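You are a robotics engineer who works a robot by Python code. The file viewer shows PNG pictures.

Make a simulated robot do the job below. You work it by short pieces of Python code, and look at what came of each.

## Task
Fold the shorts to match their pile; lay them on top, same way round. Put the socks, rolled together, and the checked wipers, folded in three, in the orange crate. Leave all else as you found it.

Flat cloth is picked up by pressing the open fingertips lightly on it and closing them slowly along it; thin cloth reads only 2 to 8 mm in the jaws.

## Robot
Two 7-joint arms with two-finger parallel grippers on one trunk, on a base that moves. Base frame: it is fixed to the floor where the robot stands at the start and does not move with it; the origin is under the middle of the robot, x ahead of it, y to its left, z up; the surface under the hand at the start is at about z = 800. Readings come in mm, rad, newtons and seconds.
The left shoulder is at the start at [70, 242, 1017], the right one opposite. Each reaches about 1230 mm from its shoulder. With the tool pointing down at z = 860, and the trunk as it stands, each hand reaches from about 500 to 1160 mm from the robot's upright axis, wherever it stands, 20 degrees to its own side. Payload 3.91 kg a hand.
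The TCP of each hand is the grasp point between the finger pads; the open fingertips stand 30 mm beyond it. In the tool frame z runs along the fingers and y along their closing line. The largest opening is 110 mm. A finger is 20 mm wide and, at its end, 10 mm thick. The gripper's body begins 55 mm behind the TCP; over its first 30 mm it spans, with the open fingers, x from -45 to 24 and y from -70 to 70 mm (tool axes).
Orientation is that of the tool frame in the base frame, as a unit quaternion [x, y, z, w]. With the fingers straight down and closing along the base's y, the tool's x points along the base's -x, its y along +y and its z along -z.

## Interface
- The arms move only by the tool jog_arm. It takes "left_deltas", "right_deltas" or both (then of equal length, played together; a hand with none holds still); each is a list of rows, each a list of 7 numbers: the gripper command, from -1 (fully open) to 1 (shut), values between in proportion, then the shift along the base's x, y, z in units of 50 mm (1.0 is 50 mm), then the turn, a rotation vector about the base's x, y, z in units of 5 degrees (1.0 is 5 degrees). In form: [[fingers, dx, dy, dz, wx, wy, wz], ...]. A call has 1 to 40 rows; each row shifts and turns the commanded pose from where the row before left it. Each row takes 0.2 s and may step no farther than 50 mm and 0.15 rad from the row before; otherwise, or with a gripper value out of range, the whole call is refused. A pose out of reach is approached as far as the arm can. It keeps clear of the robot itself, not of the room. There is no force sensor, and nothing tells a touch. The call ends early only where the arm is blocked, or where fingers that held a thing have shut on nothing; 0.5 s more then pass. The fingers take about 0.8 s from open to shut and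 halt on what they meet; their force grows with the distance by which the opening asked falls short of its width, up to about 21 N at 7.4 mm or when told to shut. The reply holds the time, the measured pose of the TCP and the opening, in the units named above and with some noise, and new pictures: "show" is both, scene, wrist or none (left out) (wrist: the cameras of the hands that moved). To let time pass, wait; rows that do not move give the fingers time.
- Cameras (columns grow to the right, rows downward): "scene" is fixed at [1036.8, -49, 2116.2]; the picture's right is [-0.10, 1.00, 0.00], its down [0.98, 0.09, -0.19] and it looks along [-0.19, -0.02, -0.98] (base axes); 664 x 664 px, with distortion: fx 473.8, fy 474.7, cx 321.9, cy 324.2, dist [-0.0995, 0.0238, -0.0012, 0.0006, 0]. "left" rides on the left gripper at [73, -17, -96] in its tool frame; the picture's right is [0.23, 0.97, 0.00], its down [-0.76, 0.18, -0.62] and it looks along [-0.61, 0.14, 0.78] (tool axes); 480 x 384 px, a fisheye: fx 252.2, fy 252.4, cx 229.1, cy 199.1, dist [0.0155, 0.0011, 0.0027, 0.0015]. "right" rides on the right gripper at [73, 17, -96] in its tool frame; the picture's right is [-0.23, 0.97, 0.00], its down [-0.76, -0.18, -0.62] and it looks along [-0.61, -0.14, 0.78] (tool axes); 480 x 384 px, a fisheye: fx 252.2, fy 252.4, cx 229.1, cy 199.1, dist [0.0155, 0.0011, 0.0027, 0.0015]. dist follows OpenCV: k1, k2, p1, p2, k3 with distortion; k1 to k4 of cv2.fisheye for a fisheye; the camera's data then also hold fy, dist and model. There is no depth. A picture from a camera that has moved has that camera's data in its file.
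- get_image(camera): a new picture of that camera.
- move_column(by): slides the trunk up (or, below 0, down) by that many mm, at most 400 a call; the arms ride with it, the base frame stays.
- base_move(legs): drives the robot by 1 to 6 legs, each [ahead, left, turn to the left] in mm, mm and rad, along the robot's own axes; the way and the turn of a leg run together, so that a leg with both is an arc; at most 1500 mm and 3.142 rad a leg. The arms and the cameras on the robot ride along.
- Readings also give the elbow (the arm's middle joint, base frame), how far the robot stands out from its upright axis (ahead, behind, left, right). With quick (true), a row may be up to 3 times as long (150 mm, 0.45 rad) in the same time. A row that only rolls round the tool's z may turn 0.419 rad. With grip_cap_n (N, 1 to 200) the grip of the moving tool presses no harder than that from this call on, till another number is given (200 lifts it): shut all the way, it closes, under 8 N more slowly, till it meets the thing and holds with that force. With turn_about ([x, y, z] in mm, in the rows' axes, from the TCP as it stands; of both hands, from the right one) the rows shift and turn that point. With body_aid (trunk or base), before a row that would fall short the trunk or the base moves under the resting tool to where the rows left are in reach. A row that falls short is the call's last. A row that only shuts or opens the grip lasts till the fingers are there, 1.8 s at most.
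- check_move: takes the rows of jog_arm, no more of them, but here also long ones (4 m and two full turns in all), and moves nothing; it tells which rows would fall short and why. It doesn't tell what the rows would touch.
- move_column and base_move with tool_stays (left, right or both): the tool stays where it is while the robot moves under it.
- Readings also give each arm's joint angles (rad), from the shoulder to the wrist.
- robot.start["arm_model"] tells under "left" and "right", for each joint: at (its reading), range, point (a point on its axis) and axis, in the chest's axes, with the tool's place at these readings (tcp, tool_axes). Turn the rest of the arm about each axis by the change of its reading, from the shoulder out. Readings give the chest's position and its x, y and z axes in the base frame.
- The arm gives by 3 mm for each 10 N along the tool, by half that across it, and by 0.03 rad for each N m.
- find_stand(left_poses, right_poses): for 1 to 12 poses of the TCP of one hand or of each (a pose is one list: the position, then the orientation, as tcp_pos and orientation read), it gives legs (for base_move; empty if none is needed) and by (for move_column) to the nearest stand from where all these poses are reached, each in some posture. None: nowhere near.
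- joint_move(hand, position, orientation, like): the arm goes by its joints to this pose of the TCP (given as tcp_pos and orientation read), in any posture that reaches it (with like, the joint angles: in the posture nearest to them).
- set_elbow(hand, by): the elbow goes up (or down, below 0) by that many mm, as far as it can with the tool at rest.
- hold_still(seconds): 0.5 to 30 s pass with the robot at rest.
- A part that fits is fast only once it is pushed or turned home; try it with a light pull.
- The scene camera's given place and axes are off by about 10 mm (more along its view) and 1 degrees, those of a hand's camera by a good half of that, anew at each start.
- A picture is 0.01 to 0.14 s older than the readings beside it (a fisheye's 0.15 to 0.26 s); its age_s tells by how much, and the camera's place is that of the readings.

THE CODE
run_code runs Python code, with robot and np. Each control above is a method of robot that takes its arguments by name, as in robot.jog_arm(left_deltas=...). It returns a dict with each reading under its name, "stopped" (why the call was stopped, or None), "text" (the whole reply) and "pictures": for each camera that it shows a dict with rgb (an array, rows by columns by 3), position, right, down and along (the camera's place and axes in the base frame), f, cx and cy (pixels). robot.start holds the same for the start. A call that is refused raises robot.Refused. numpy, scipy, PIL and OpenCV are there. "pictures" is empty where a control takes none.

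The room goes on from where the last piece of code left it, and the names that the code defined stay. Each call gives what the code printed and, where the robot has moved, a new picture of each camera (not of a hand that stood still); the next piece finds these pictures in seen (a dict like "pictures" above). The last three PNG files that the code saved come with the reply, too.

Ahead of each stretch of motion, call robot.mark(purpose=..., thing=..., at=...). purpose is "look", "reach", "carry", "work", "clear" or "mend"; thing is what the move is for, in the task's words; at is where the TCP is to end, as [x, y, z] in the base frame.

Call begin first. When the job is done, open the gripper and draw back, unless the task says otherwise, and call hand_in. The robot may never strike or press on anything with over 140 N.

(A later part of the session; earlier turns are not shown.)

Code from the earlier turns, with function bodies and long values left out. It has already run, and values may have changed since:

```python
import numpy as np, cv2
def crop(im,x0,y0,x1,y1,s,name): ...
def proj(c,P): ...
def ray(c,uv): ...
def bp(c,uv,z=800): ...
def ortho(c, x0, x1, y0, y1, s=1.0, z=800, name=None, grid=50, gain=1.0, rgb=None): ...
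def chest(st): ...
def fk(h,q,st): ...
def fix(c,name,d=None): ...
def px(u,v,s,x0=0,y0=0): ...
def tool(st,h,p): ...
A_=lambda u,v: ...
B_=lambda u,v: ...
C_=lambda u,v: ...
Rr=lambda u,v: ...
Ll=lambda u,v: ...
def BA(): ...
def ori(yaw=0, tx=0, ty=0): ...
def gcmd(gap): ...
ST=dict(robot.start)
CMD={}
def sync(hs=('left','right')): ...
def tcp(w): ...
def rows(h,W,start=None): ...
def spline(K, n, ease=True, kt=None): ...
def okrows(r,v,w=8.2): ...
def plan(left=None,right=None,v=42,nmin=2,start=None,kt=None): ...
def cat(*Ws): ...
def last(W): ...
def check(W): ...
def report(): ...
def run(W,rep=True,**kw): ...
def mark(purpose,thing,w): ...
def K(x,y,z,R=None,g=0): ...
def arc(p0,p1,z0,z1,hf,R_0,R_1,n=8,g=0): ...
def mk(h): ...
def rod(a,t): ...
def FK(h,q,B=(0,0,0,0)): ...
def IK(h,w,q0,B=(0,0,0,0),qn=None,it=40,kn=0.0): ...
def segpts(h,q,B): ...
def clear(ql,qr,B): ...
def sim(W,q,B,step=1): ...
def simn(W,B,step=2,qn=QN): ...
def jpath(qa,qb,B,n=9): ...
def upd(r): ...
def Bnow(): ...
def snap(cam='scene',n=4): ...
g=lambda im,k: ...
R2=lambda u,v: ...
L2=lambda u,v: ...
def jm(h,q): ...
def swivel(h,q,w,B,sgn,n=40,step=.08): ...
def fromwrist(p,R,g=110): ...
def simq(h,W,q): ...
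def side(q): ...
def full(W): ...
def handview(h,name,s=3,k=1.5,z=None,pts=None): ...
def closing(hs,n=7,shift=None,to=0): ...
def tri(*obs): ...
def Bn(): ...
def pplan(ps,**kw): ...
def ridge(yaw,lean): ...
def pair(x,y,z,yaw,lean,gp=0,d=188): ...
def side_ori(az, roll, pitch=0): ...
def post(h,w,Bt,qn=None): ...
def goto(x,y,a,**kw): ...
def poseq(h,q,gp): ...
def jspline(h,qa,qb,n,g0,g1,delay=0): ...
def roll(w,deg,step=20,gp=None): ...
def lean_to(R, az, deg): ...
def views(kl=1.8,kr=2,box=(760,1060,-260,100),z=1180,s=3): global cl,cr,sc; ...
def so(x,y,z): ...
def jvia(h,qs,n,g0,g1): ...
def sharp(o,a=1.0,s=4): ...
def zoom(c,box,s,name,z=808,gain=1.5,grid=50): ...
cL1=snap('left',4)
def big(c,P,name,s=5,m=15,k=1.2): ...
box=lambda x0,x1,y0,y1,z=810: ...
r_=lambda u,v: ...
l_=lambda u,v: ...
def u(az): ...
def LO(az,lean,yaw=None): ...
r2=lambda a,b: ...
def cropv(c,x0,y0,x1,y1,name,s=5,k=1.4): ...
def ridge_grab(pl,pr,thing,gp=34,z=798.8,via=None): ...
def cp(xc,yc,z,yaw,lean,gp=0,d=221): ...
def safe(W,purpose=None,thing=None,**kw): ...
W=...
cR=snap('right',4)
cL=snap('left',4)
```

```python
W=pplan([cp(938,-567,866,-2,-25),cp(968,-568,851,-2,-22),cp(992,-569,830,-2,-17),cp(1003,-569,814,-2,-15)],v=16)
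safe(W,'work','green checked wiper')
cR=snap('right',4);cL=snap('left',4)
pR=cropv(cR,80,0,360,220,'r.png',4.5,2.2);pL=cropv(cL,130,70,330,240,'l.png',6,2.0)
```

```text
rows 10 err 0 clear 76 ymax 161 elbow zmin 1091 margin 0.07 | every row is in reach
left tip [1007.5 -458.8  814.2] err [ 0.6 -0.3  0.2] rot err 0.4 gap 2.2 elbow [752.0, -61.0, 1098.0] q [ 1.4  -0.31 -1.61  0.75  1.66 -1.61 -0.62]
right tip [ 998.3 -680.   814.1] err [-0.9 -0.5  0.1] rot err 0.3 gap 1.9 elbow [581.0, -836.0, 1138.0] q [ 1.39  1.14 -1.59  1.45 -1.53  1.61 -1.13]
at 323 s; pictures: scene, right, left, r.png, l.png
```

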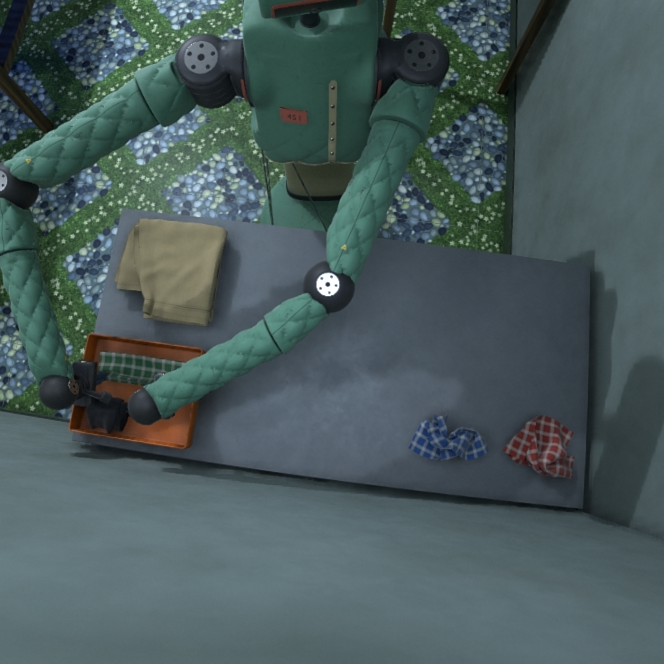

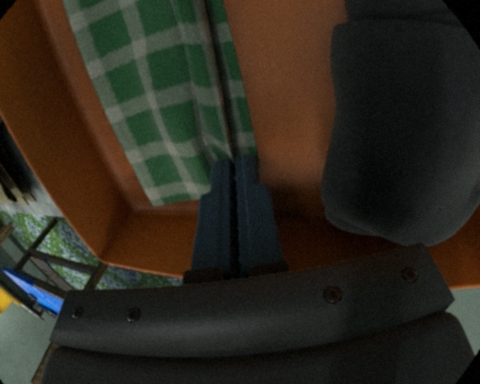

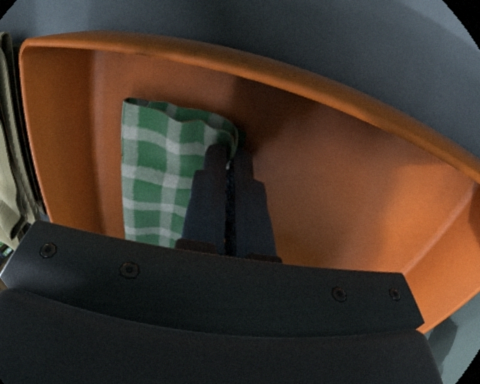

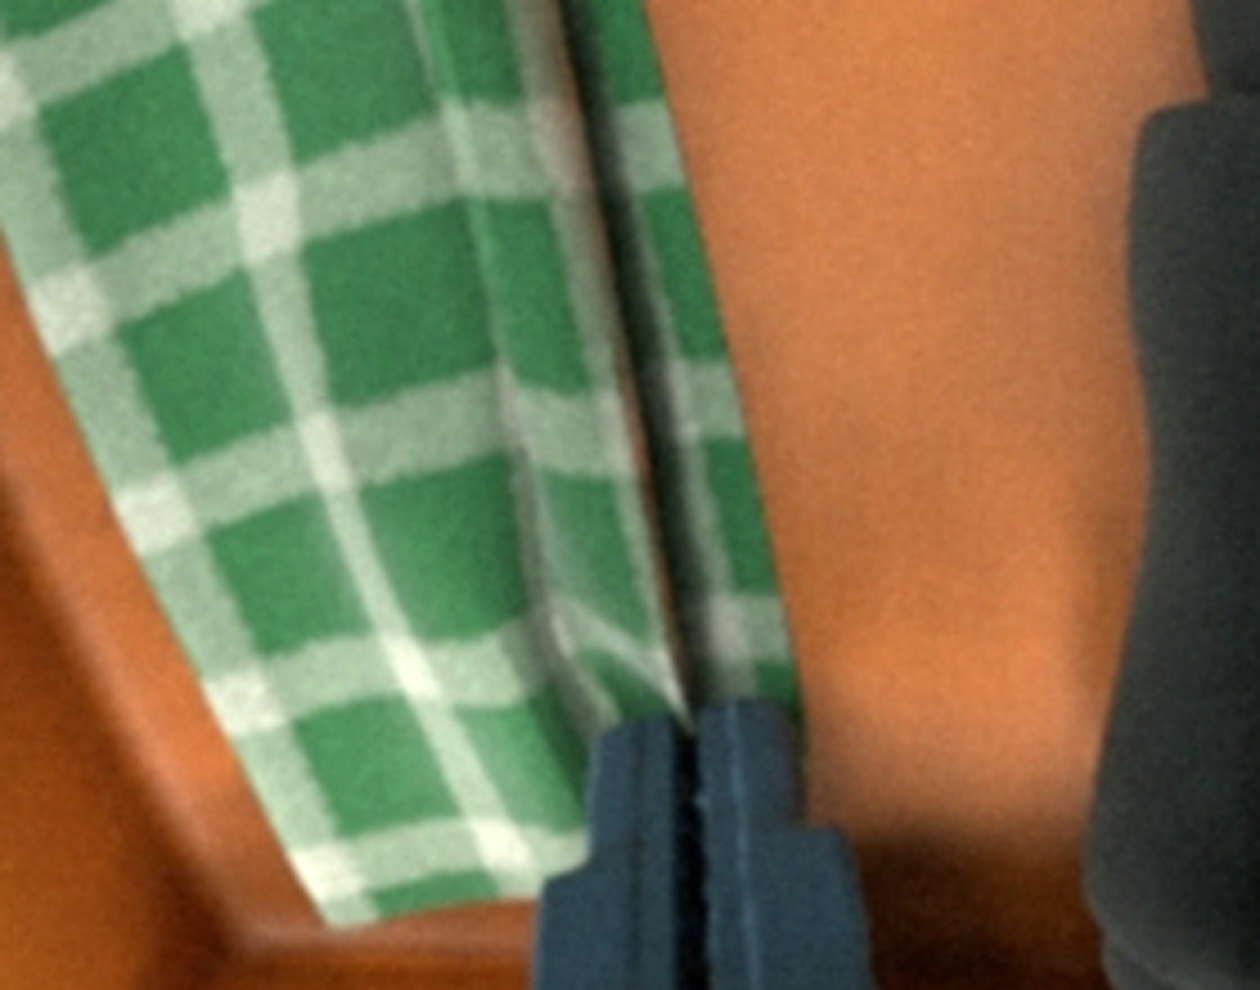

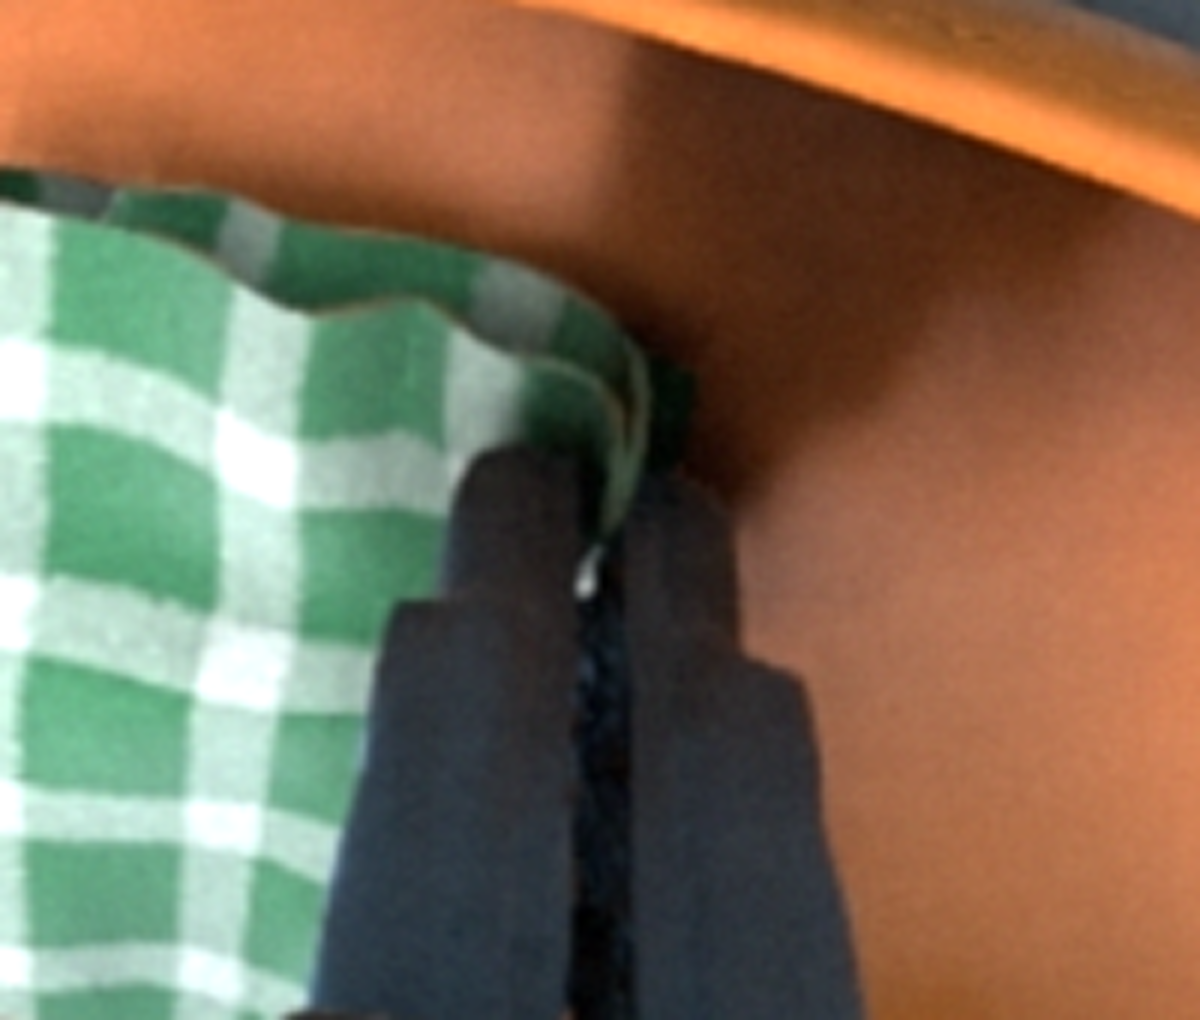

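```python
W=pplan([cp(1006,-569,815,-2,-15,14),cp(1016,-569,822,-2,-12,18),cp(1026,-567,845,-2,-6,20),cp(1020,-540,915,-2,0,24)],v=26,kt=[0,4,6,8,12])
safe(W,'clear','green checked wiper')
cR=snap('right',4);cL=snap('left',4)
pR=cropv(cR,80,0,360,220,'r.png',4.5,1.8);pL=cropv(cL,100,60,330,260,'l.png',5,1.6)
```

```text
rows 12 err 0 clear 76 ymax 161 elbow zmin 1092 margin 0.07 | every row is in reach
left tip [1024.7 -430.3  914.6] err [ 0.8 -0.7 -0.4] rot err 0.3 gap 22.1 elbow [776.0, 16.0, 1167.0] q [ 1.53 -0.17 -1.6   1.07  1.54 -1.52 -0.45]
right tip [1016.3 -651.6  914.6] err [ 0.2 -1.2 -0.4] rot err 0.2 gap 23.4 elbow [551.0, -857.0, 1165.0] q [ 1.46  1.21 -1.5   1.63 -1.62  1.53 -1.03]
at 330 s; pictures: scene, right, left, r.png, l.png
```

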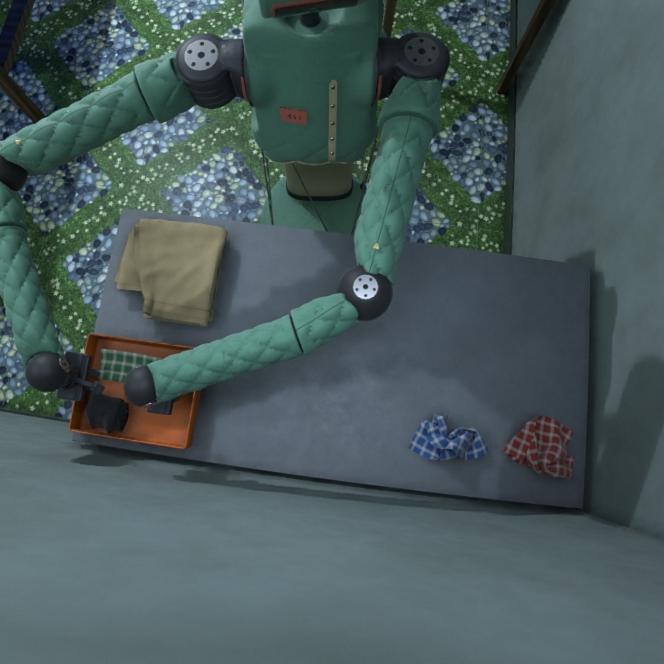

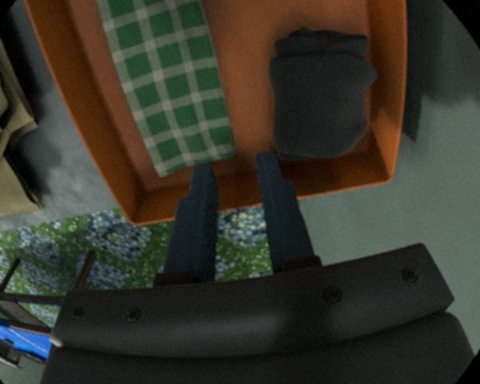

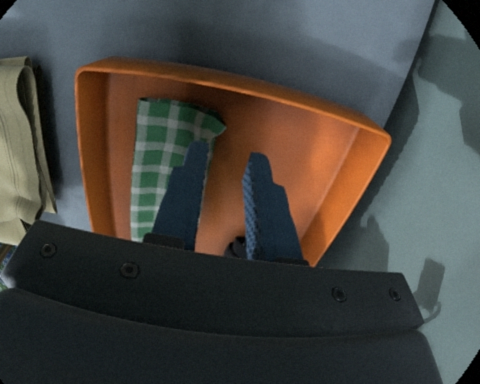

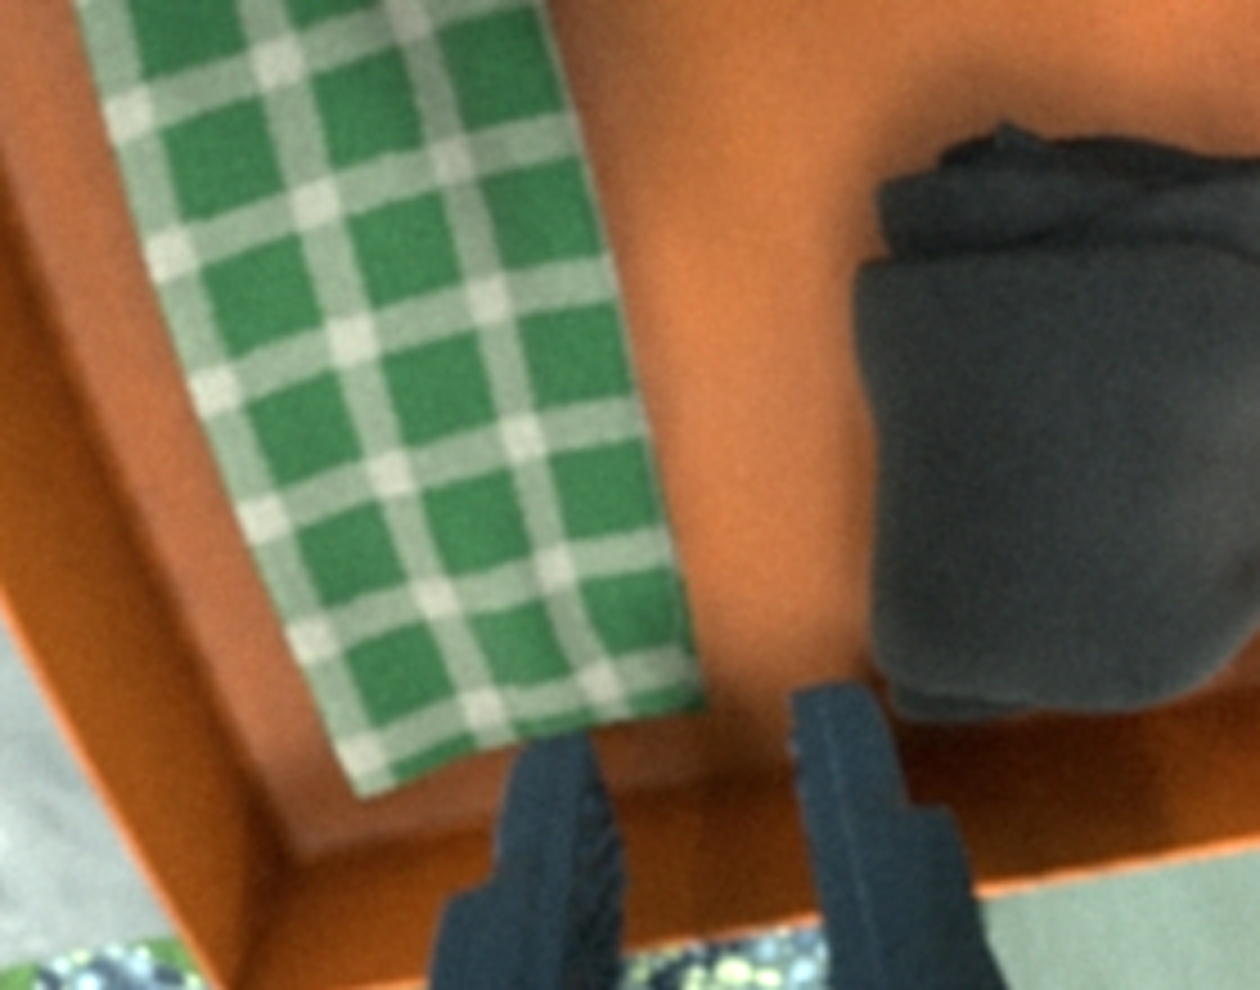

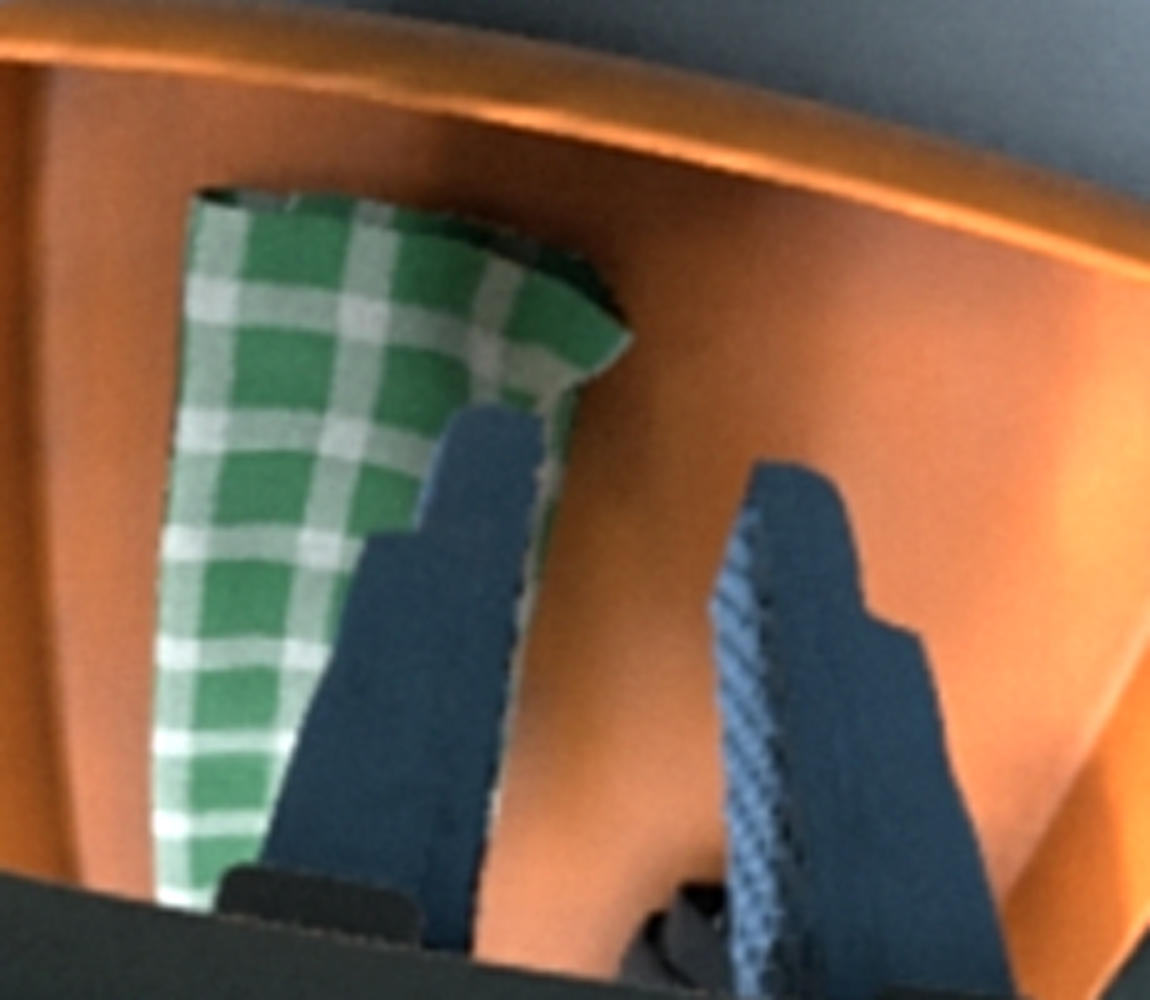

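```python
W=plan(left=[K(1020,-200,945,ori(-70),26),K(1050,200,935,ori(-25),30),K(1080,395,900,ori(-5),32)],right=[K(1020,-440,945,ori(-80),26),K(1050,-50,935,ori(-45),30),K(1085,150,895,ori(-25),32)],v=46)
safe(W,'reach','blue checked wiper')
cR=snap('right',4);cL=snap('left',4);cS=snap('scene',4)
ortho(cS,880,1180,-740,-390,2.6,z=812,name='o.png',gain=1.3,grid=25)
pR=big(cR,box(1016,1138,183,404),'r.png',s=6,m=10,k=1.4);pL=big(cL,box(1016,1138,183,404),'l.png',s=5,m=10,k=1.3)
```

```text
rows 21 err 0 clear 74 ymax 579 elbow zmin 1137 margin 0.24 | every row is in reach
left tip [1081.1  394.3  900.2] err [ 1.1 -0.7  0.2] rot err 0.4 gap 31.0 elbow [586.0, 515.0, 1172.0] q [ 1.54  0.86 -1.62  1.28  1.57 -1.48  0.24]
right tip [1084.1  149.2  895.2] err [-0.9 -0.8  0.2] rot err 0.4 gap 32.3 elbow [815.0, -287.0, 1146.0] q [ 1.49 -0.03 -1.56  0.99 -1.66  1.53 -1.59]
r.png s 6 x0,y0 202 0
l.png s 5 x0,y0 5 27
at 336 s; pictures: scene, right, left, o.png, r.png, l.png
```

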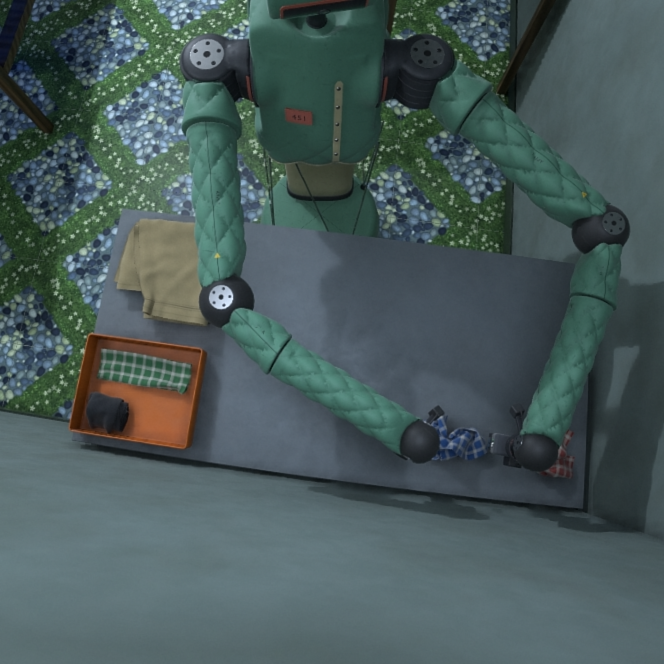

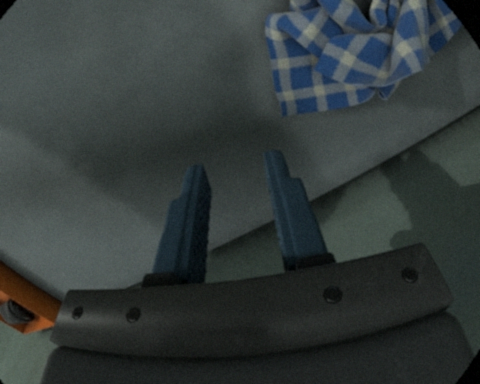

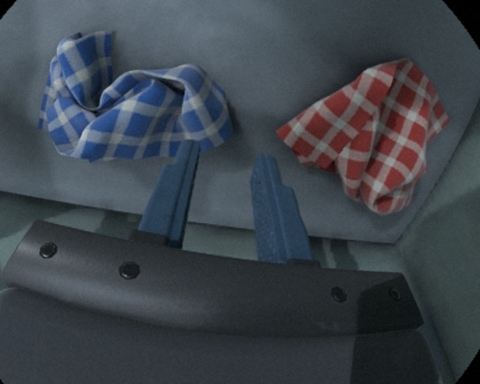

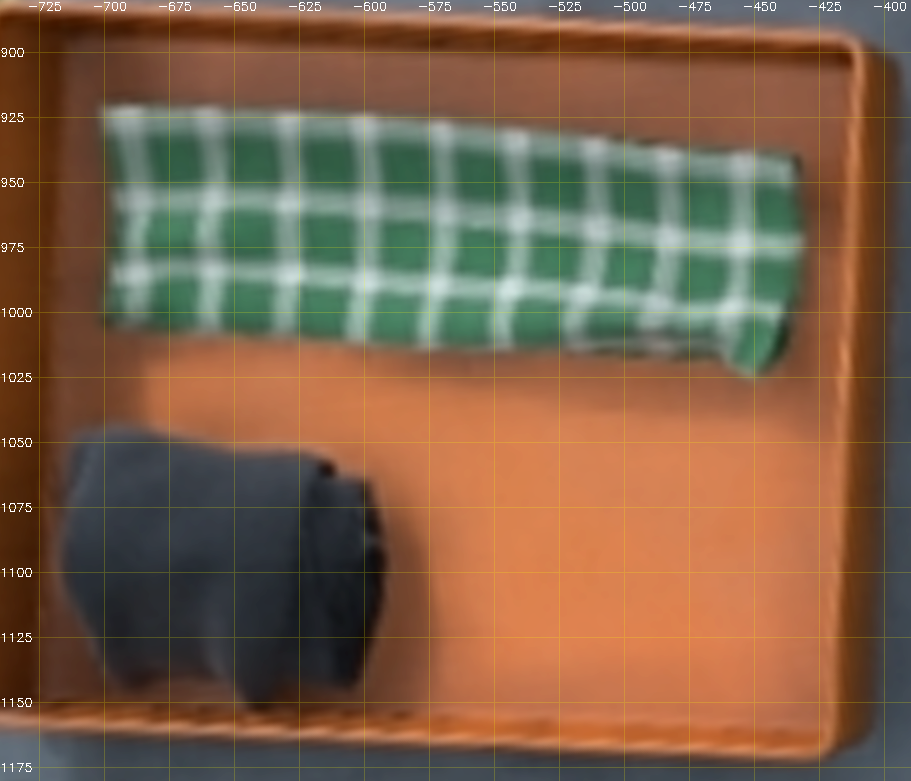

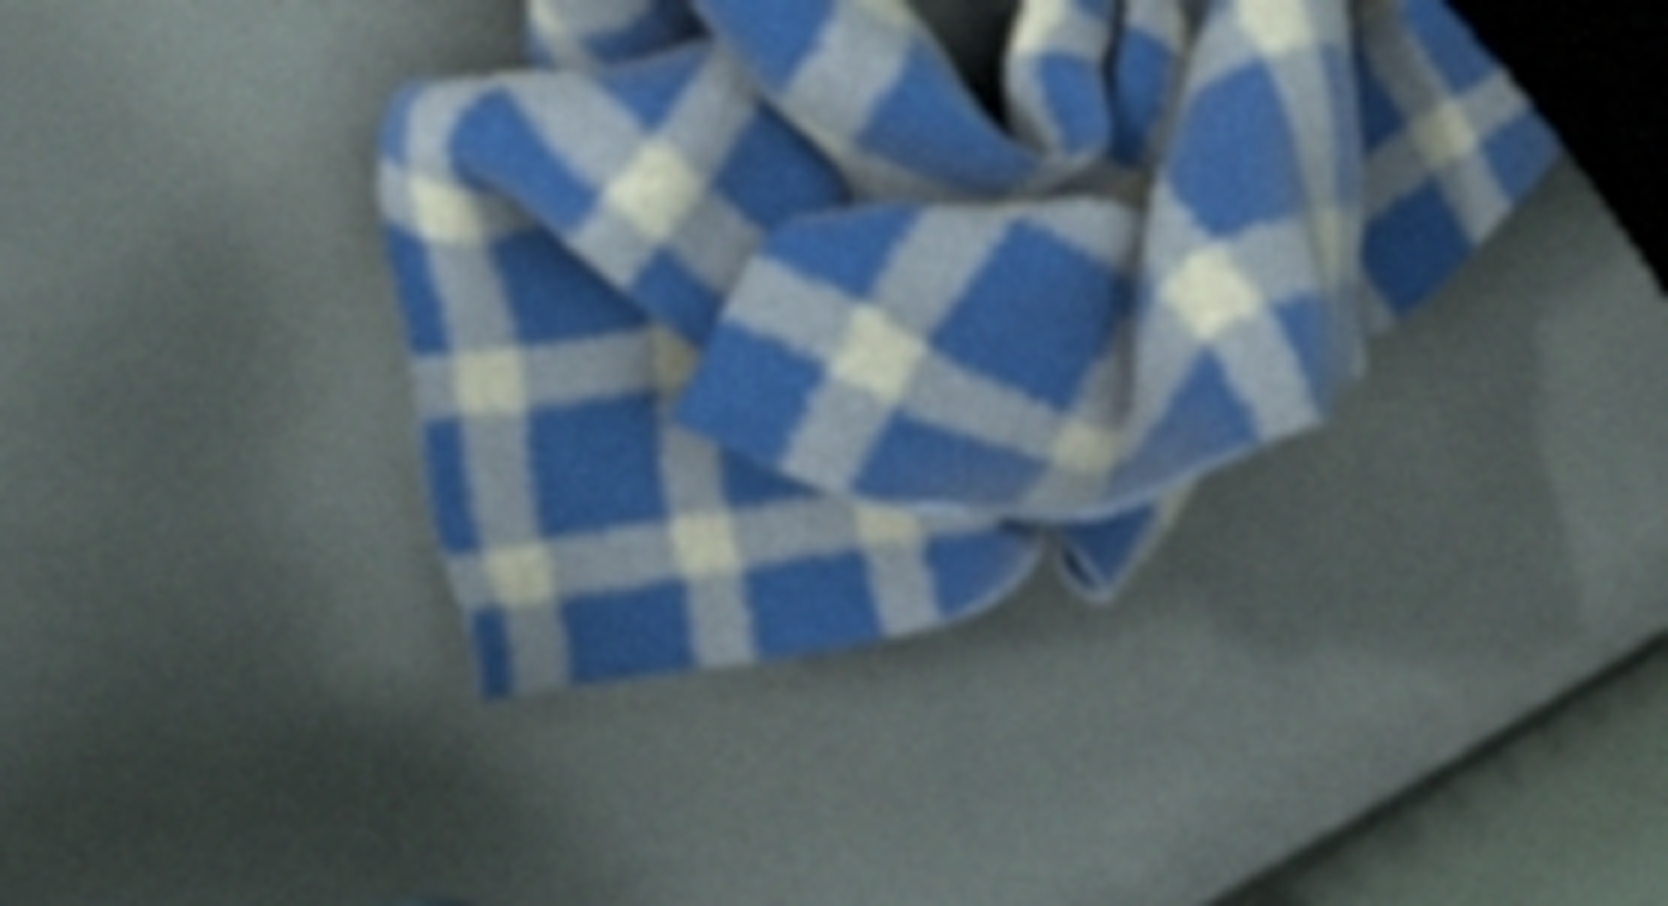

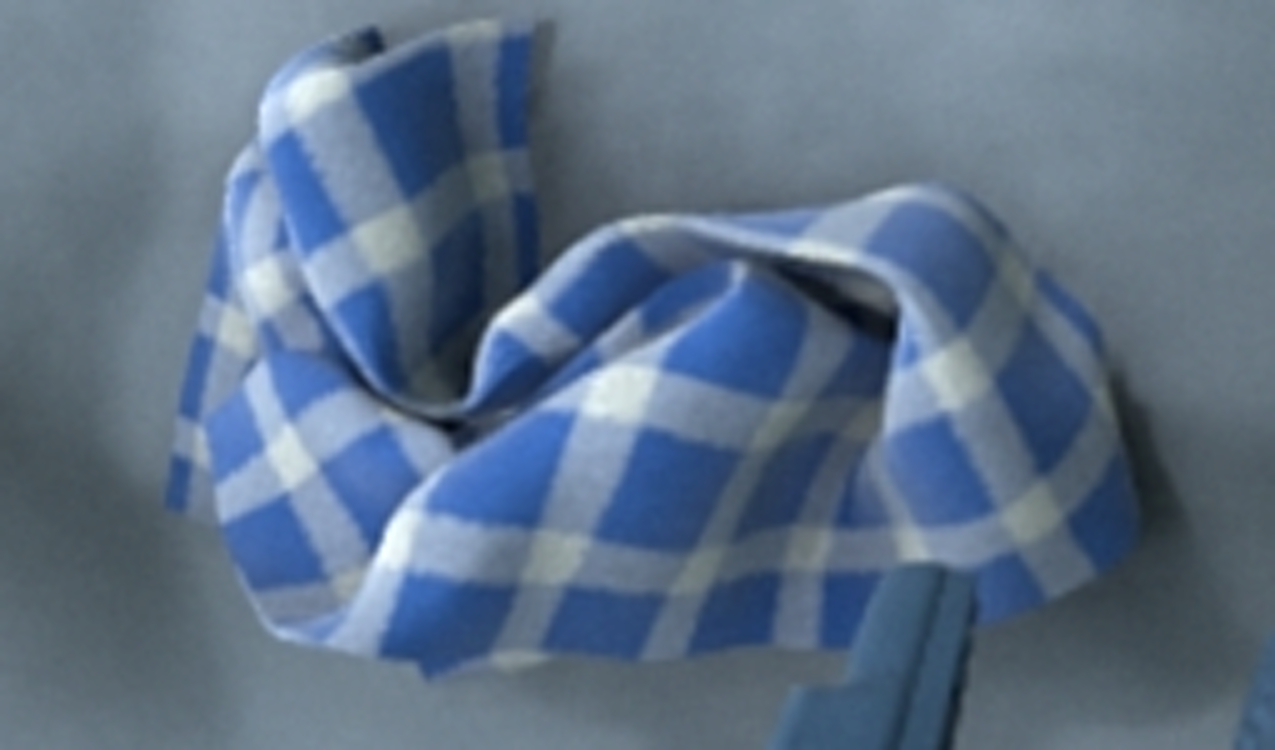

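```python
o_=lambda a,b:(cL1,px(a,b,7,320,70))
cLb,pLb=cL,pL
for n,a,b in [('Cc',(562,100),(535,25)),('Cc2',(562,100),(553,22)),('X1',(545,195),(320,95)),('tip2',(425,122),(378,30)),('X2',(610,345),(390,245)),('X4',(432,375),(268,285))]:
    print(n,tri(o_(*a),l_(*b)))
print('Ca',tri(r_(483,698),l_(163,508)),tri(r_(483,698),o_(145,627)),'Cb',tri(r_(675,422),o_(378,520)),tri(r_(675,422),l_(205,420)))
for a in [(535,25),(553,22),(533,175),(540,270),(488,175)]: print(a,bp(cL,px(*a,*pL),801).round(1))
for a in [(483,698),(385,180),(900,635)]: print(a,bp(cR,px(*a,*pR),801).round(1))
cropv(cL,35,20,135,120,'l.png',10,1.7)
cRed=cL;cropv(cL,265,45,465,225,'red.png',6,1.7)
```

```text
Cc (array([1017.1,  287.6,  803.5]), [0.0, 0.0])
Cc2 (array([1017.4,  289.5,  800.8]), [0.7, 0.7])
X1 (array([1023.9,  262.9,  833.2]), [0.6, 0.6])
tip2 (array([1016.5,  255.7,  803.1]), [0.8, 0.8])
X2 (array([1051.1,  275.8,  837.2]), [1.8, 1.8])
X4 (array([1058.1,  242.7,  825.2]), [0.3, 0.3])
Ca (array([1113.3,  183.1,  798.4]), [0.5, 0.5]) (array([1106.2,  183.8,  813.8]), [0.0, 0.0]) Cb (array([1079.2,  223.4,  837.9]), [0.7, 0.7]) (array([1082.8,  224.8,  827.3]), [0.4, 0.4])
(535, 25) [[1017.2  286.4  801. ]]
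(553, 22) [[1016.8  289.9  801. ]]
(533, 175) [[1044.5  285.9  801. ]]
(540, 270) [[1062.4  286.7  801. ]]
(488, 175) [[1044.2  276.8  801. ]]
(483, 698) [[1111.7  183.2  801. ]]
(385, 180) [[1041.4  214.7  801. ]]
(900, 635) [[1140.1  244.3  801. ]]
at 336 s; pictures: l.png, red.png
```

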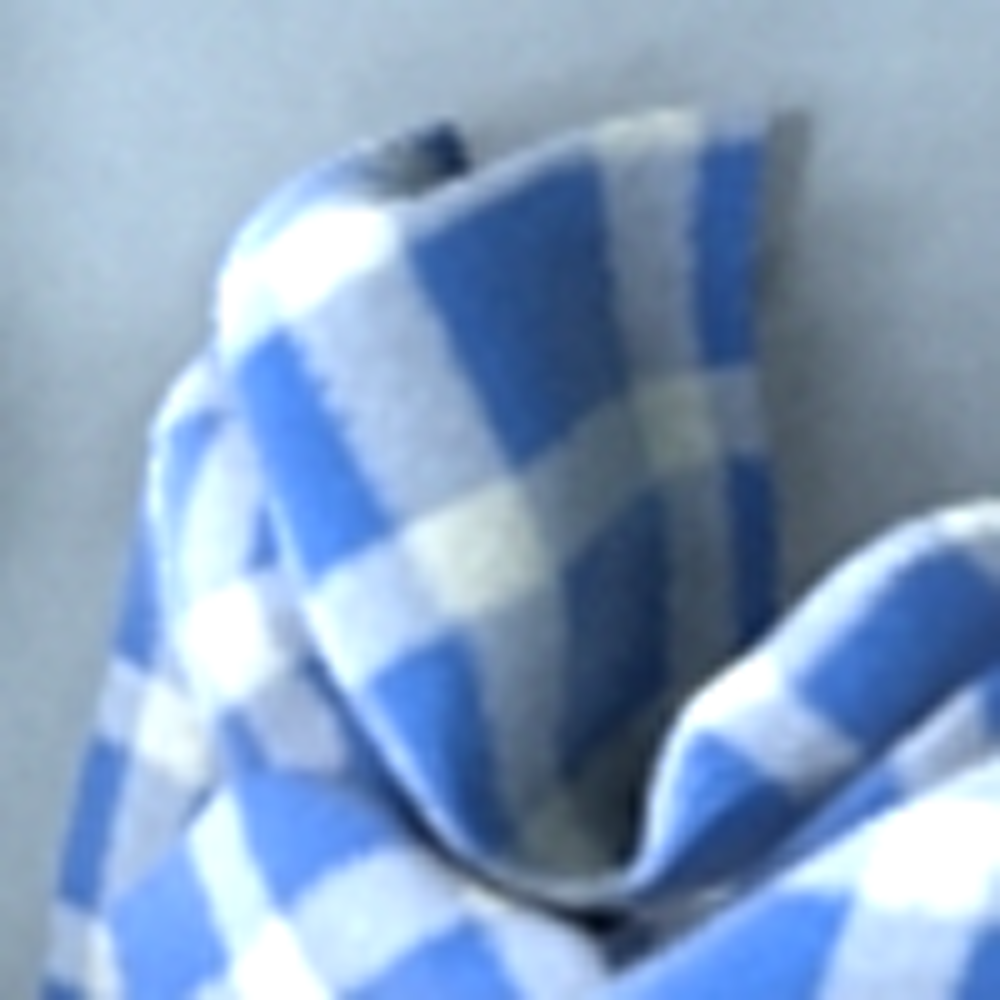

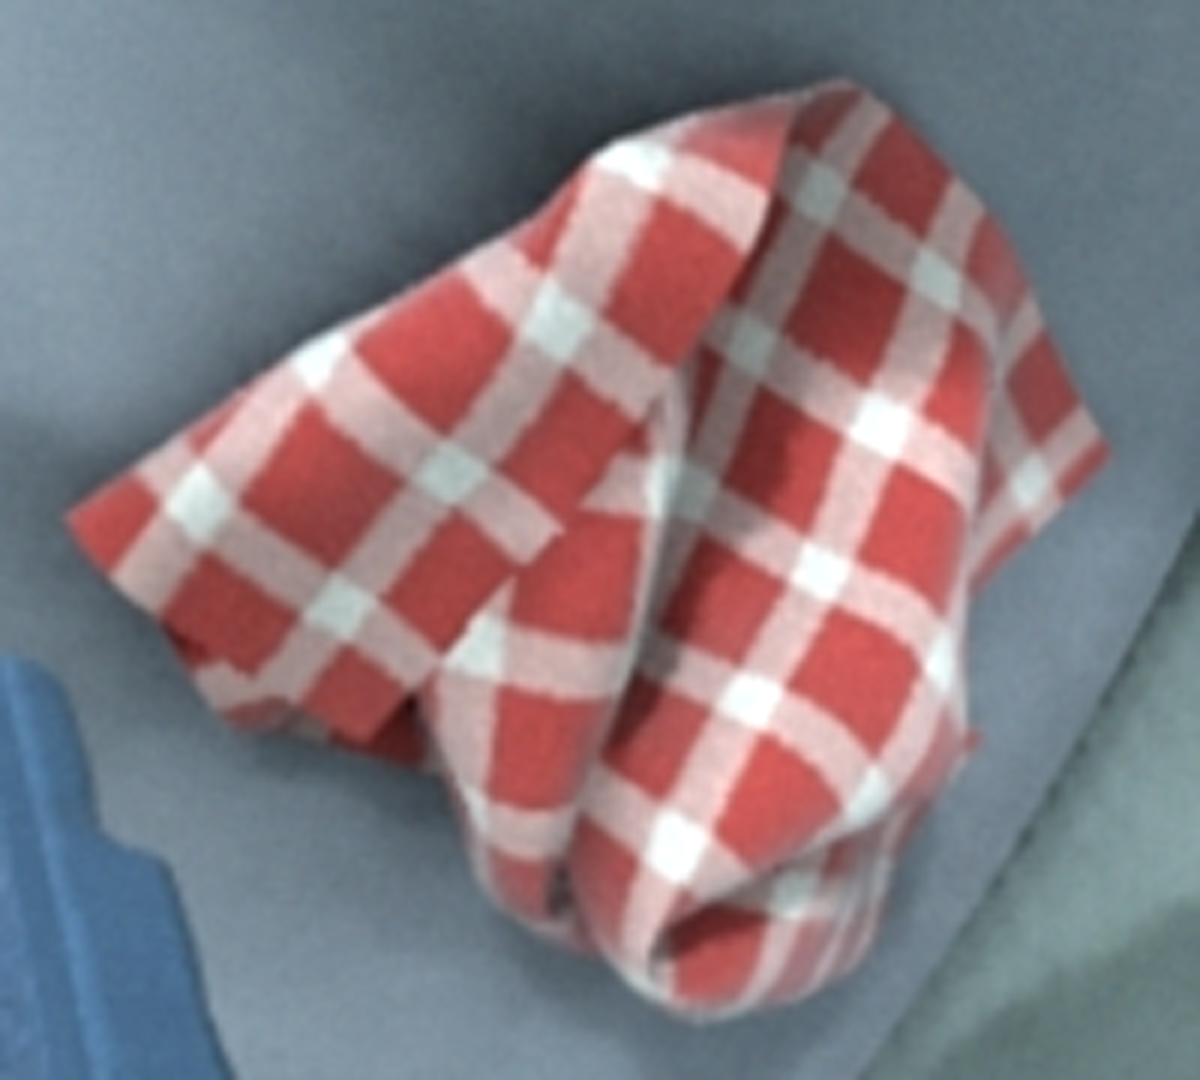

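```python
Ca=np.array([1112.3,183.,0]);Pa=Ca+14*u(110);Ra=ori(18)
W=plan(right=[K(Pa[0]-2,Pa[1]-4,845,ori(12),27),K(Pa[0],Pa[1]+1,806,Ra,26)],left=[K(1045,368,885,ori(-3),30),K(1022,350,868,ori(0),30)],v=24)
W['right']+=[K(Pa[0],Pa[1]+1,801.5,Ra,26),K(Pa[0],Pa[1]+1,799,Ra,26)];W['left']+=[W['left'][-1]]*2
W={'right':W['right'],'left':W['left']}
safe(W,'reach','blue checked wiper')
handview('right','r.png',2.5,1.8,z=801);c_=handview('left','l.png',2.5,1.5)
```

```text
rows 11 err 0 clear 26 ymax 603 elbow zmin 1093 margin 0.17 | every row is in reach
left tip [1022.1  349.6  868.2] err [ 0.1 -0.4  0.2] rot err 0.5 gap 31.0 elbow [554.0, 539.0, 1161.0] q [ 1.5   0.93 -1.63  1.5   1.53 -1.44  0.48]
right tip [1107.1  196.5  801.2] err [-0.5 -0.6  2.2] rot err 0.2 gap 26.2 elbow [783.0, -193.0, 1102.0] q [ 1.41 -0.21 -1.61  0.65 -1.67  1.43 -2.5 ]
at 338 s; pictures: scene, right, left, r.png, l.png
```

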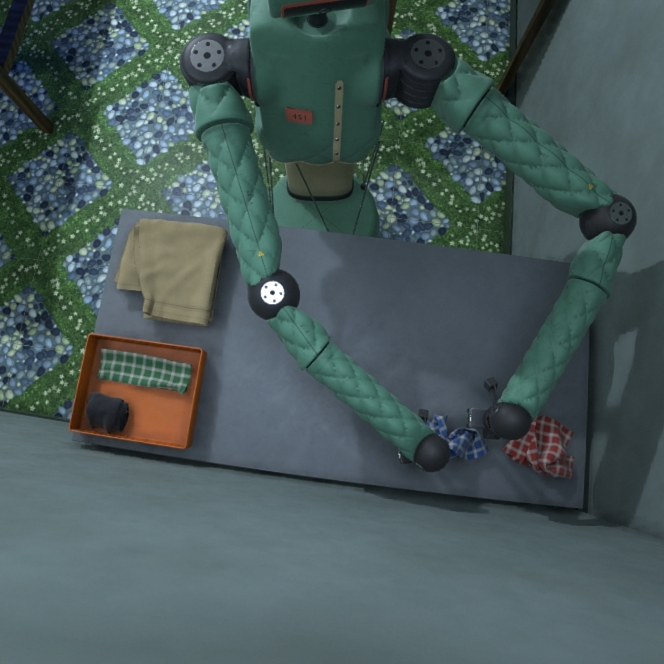

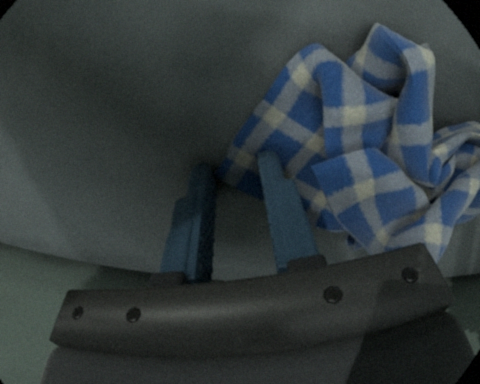

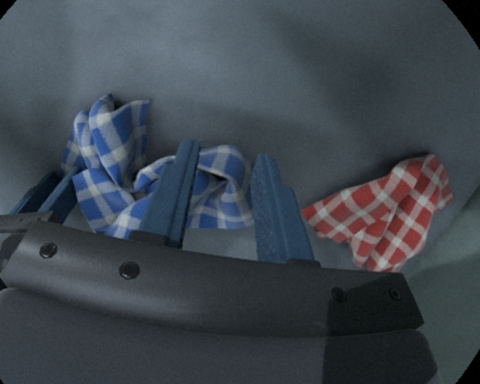

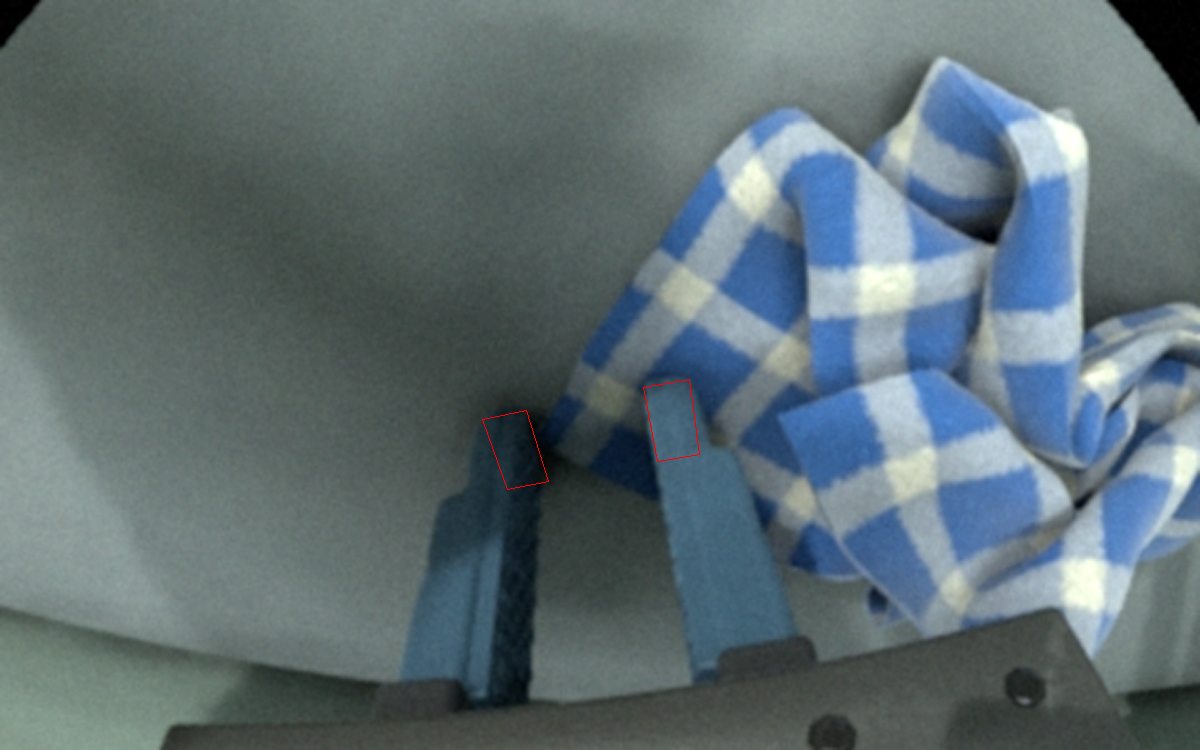

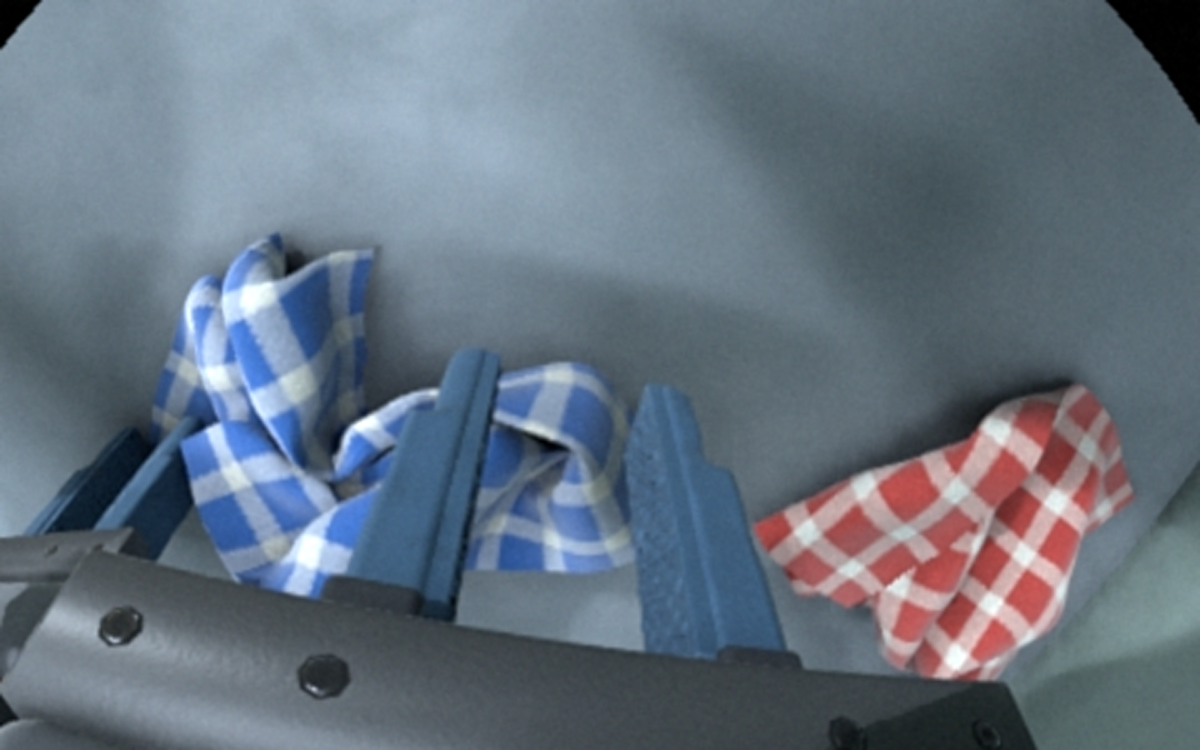

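```python
mark('work','blue checked wiper',CMD['right'])
run(closing(['right'],6,shift={'right':[0,0,.6]}))
if ST['right_finger_gap']>1.5:
    W=plan(right=[K(1100,185,850,ori(12),0),K(1040,90,1000,ori(-25),0),K(980,-60,1160,ori(-75),0)],left=[K(1015,352,880,ori(-5),30),K(1000,310,905,lean_to(ori(-35),-90,18),30),K(985,170,915,lean_to(ori(-70),-90,45),34)],v=36,kt=[0,1,3.5,6.5])
    full(W)
```

```text
left tip [1022.5  349.5  868. ] err [ 0.5 -0.5  0. ] rot err 0.5 gap 31.0 elbow [554.0, 539.0, 1161.0] q [ 1.5   0.93 -1.63  1.5   1.53 -1.44  0.48]
right tip [1106.8  196.2  801.3] err [-0.7 -1.   1.7] rot err 0.5 gap 1.9 elbow [784.0, -196.0, 1102.0] q [ 1.41 -0.2  -1.61  0.66 -1.67  1.42 -2.5 ]
rows 18 err 0 clear 35 ymax 626 elbow zmin 1091 margin 0.18 | every row is in reach
at 341 s; pictures: scene, right
```

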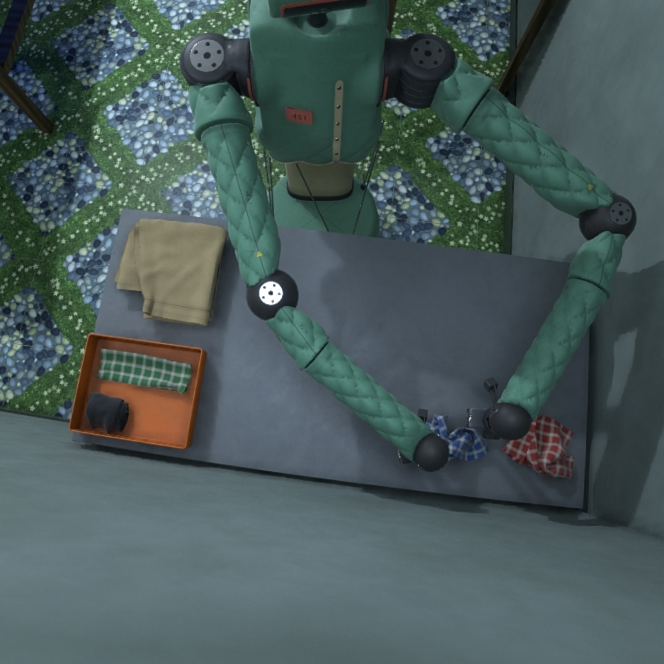

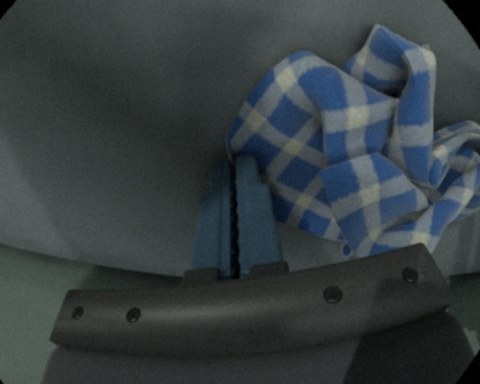

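```python
W=plan(right=[K(1100,185,850,ori(12),0),K(1055,90,1000,ori(-25),0),K(1010,-70,1165,ori(-72),0)],left=[K(1015,352,880,ori(-5),30),K(1008,310,905,lean_to(ori(-35),-90,18),30),K(1000,150,915,lean_to(ori(-70),-90,48),34)],v=36,kt=[0,1,3.5,6.5])
safe(W,'work','blue checked wiper')
cR=snap('right',4);cL=snap('left',4)
pR=cropv(cR,0,0,480,260,'r.png',3,1.6);pL=cropv(cL,0,0,480,280,'l.png',3,1.5)
```

```text
rows 17 err 0 clear 35 ymax 622 elbow zmin 1080 margin 0.18 | every row is in reach
left tip [1000.4  149.7  915.1] err [ 0.4 -0.3  0.1] rot err 0.2 gap 33.9 elbow [543.0, 535.0, 1082.0] q [ 1.24  0.92 -1.31  1.58  2.13 -1.17 -0.85]
right tip [1009.3  -71.2 1165.7] err [-0.7 -1.2  0.7] rot err 0.4 gap 1.9 elbow [795.0, -524.0, 1299.0] q [ 1.78  0.41 -1.48  1.53 -1.39  1.75 -0.66]
at 345 s; pictures: scene, right, left, r.png, l.png
```

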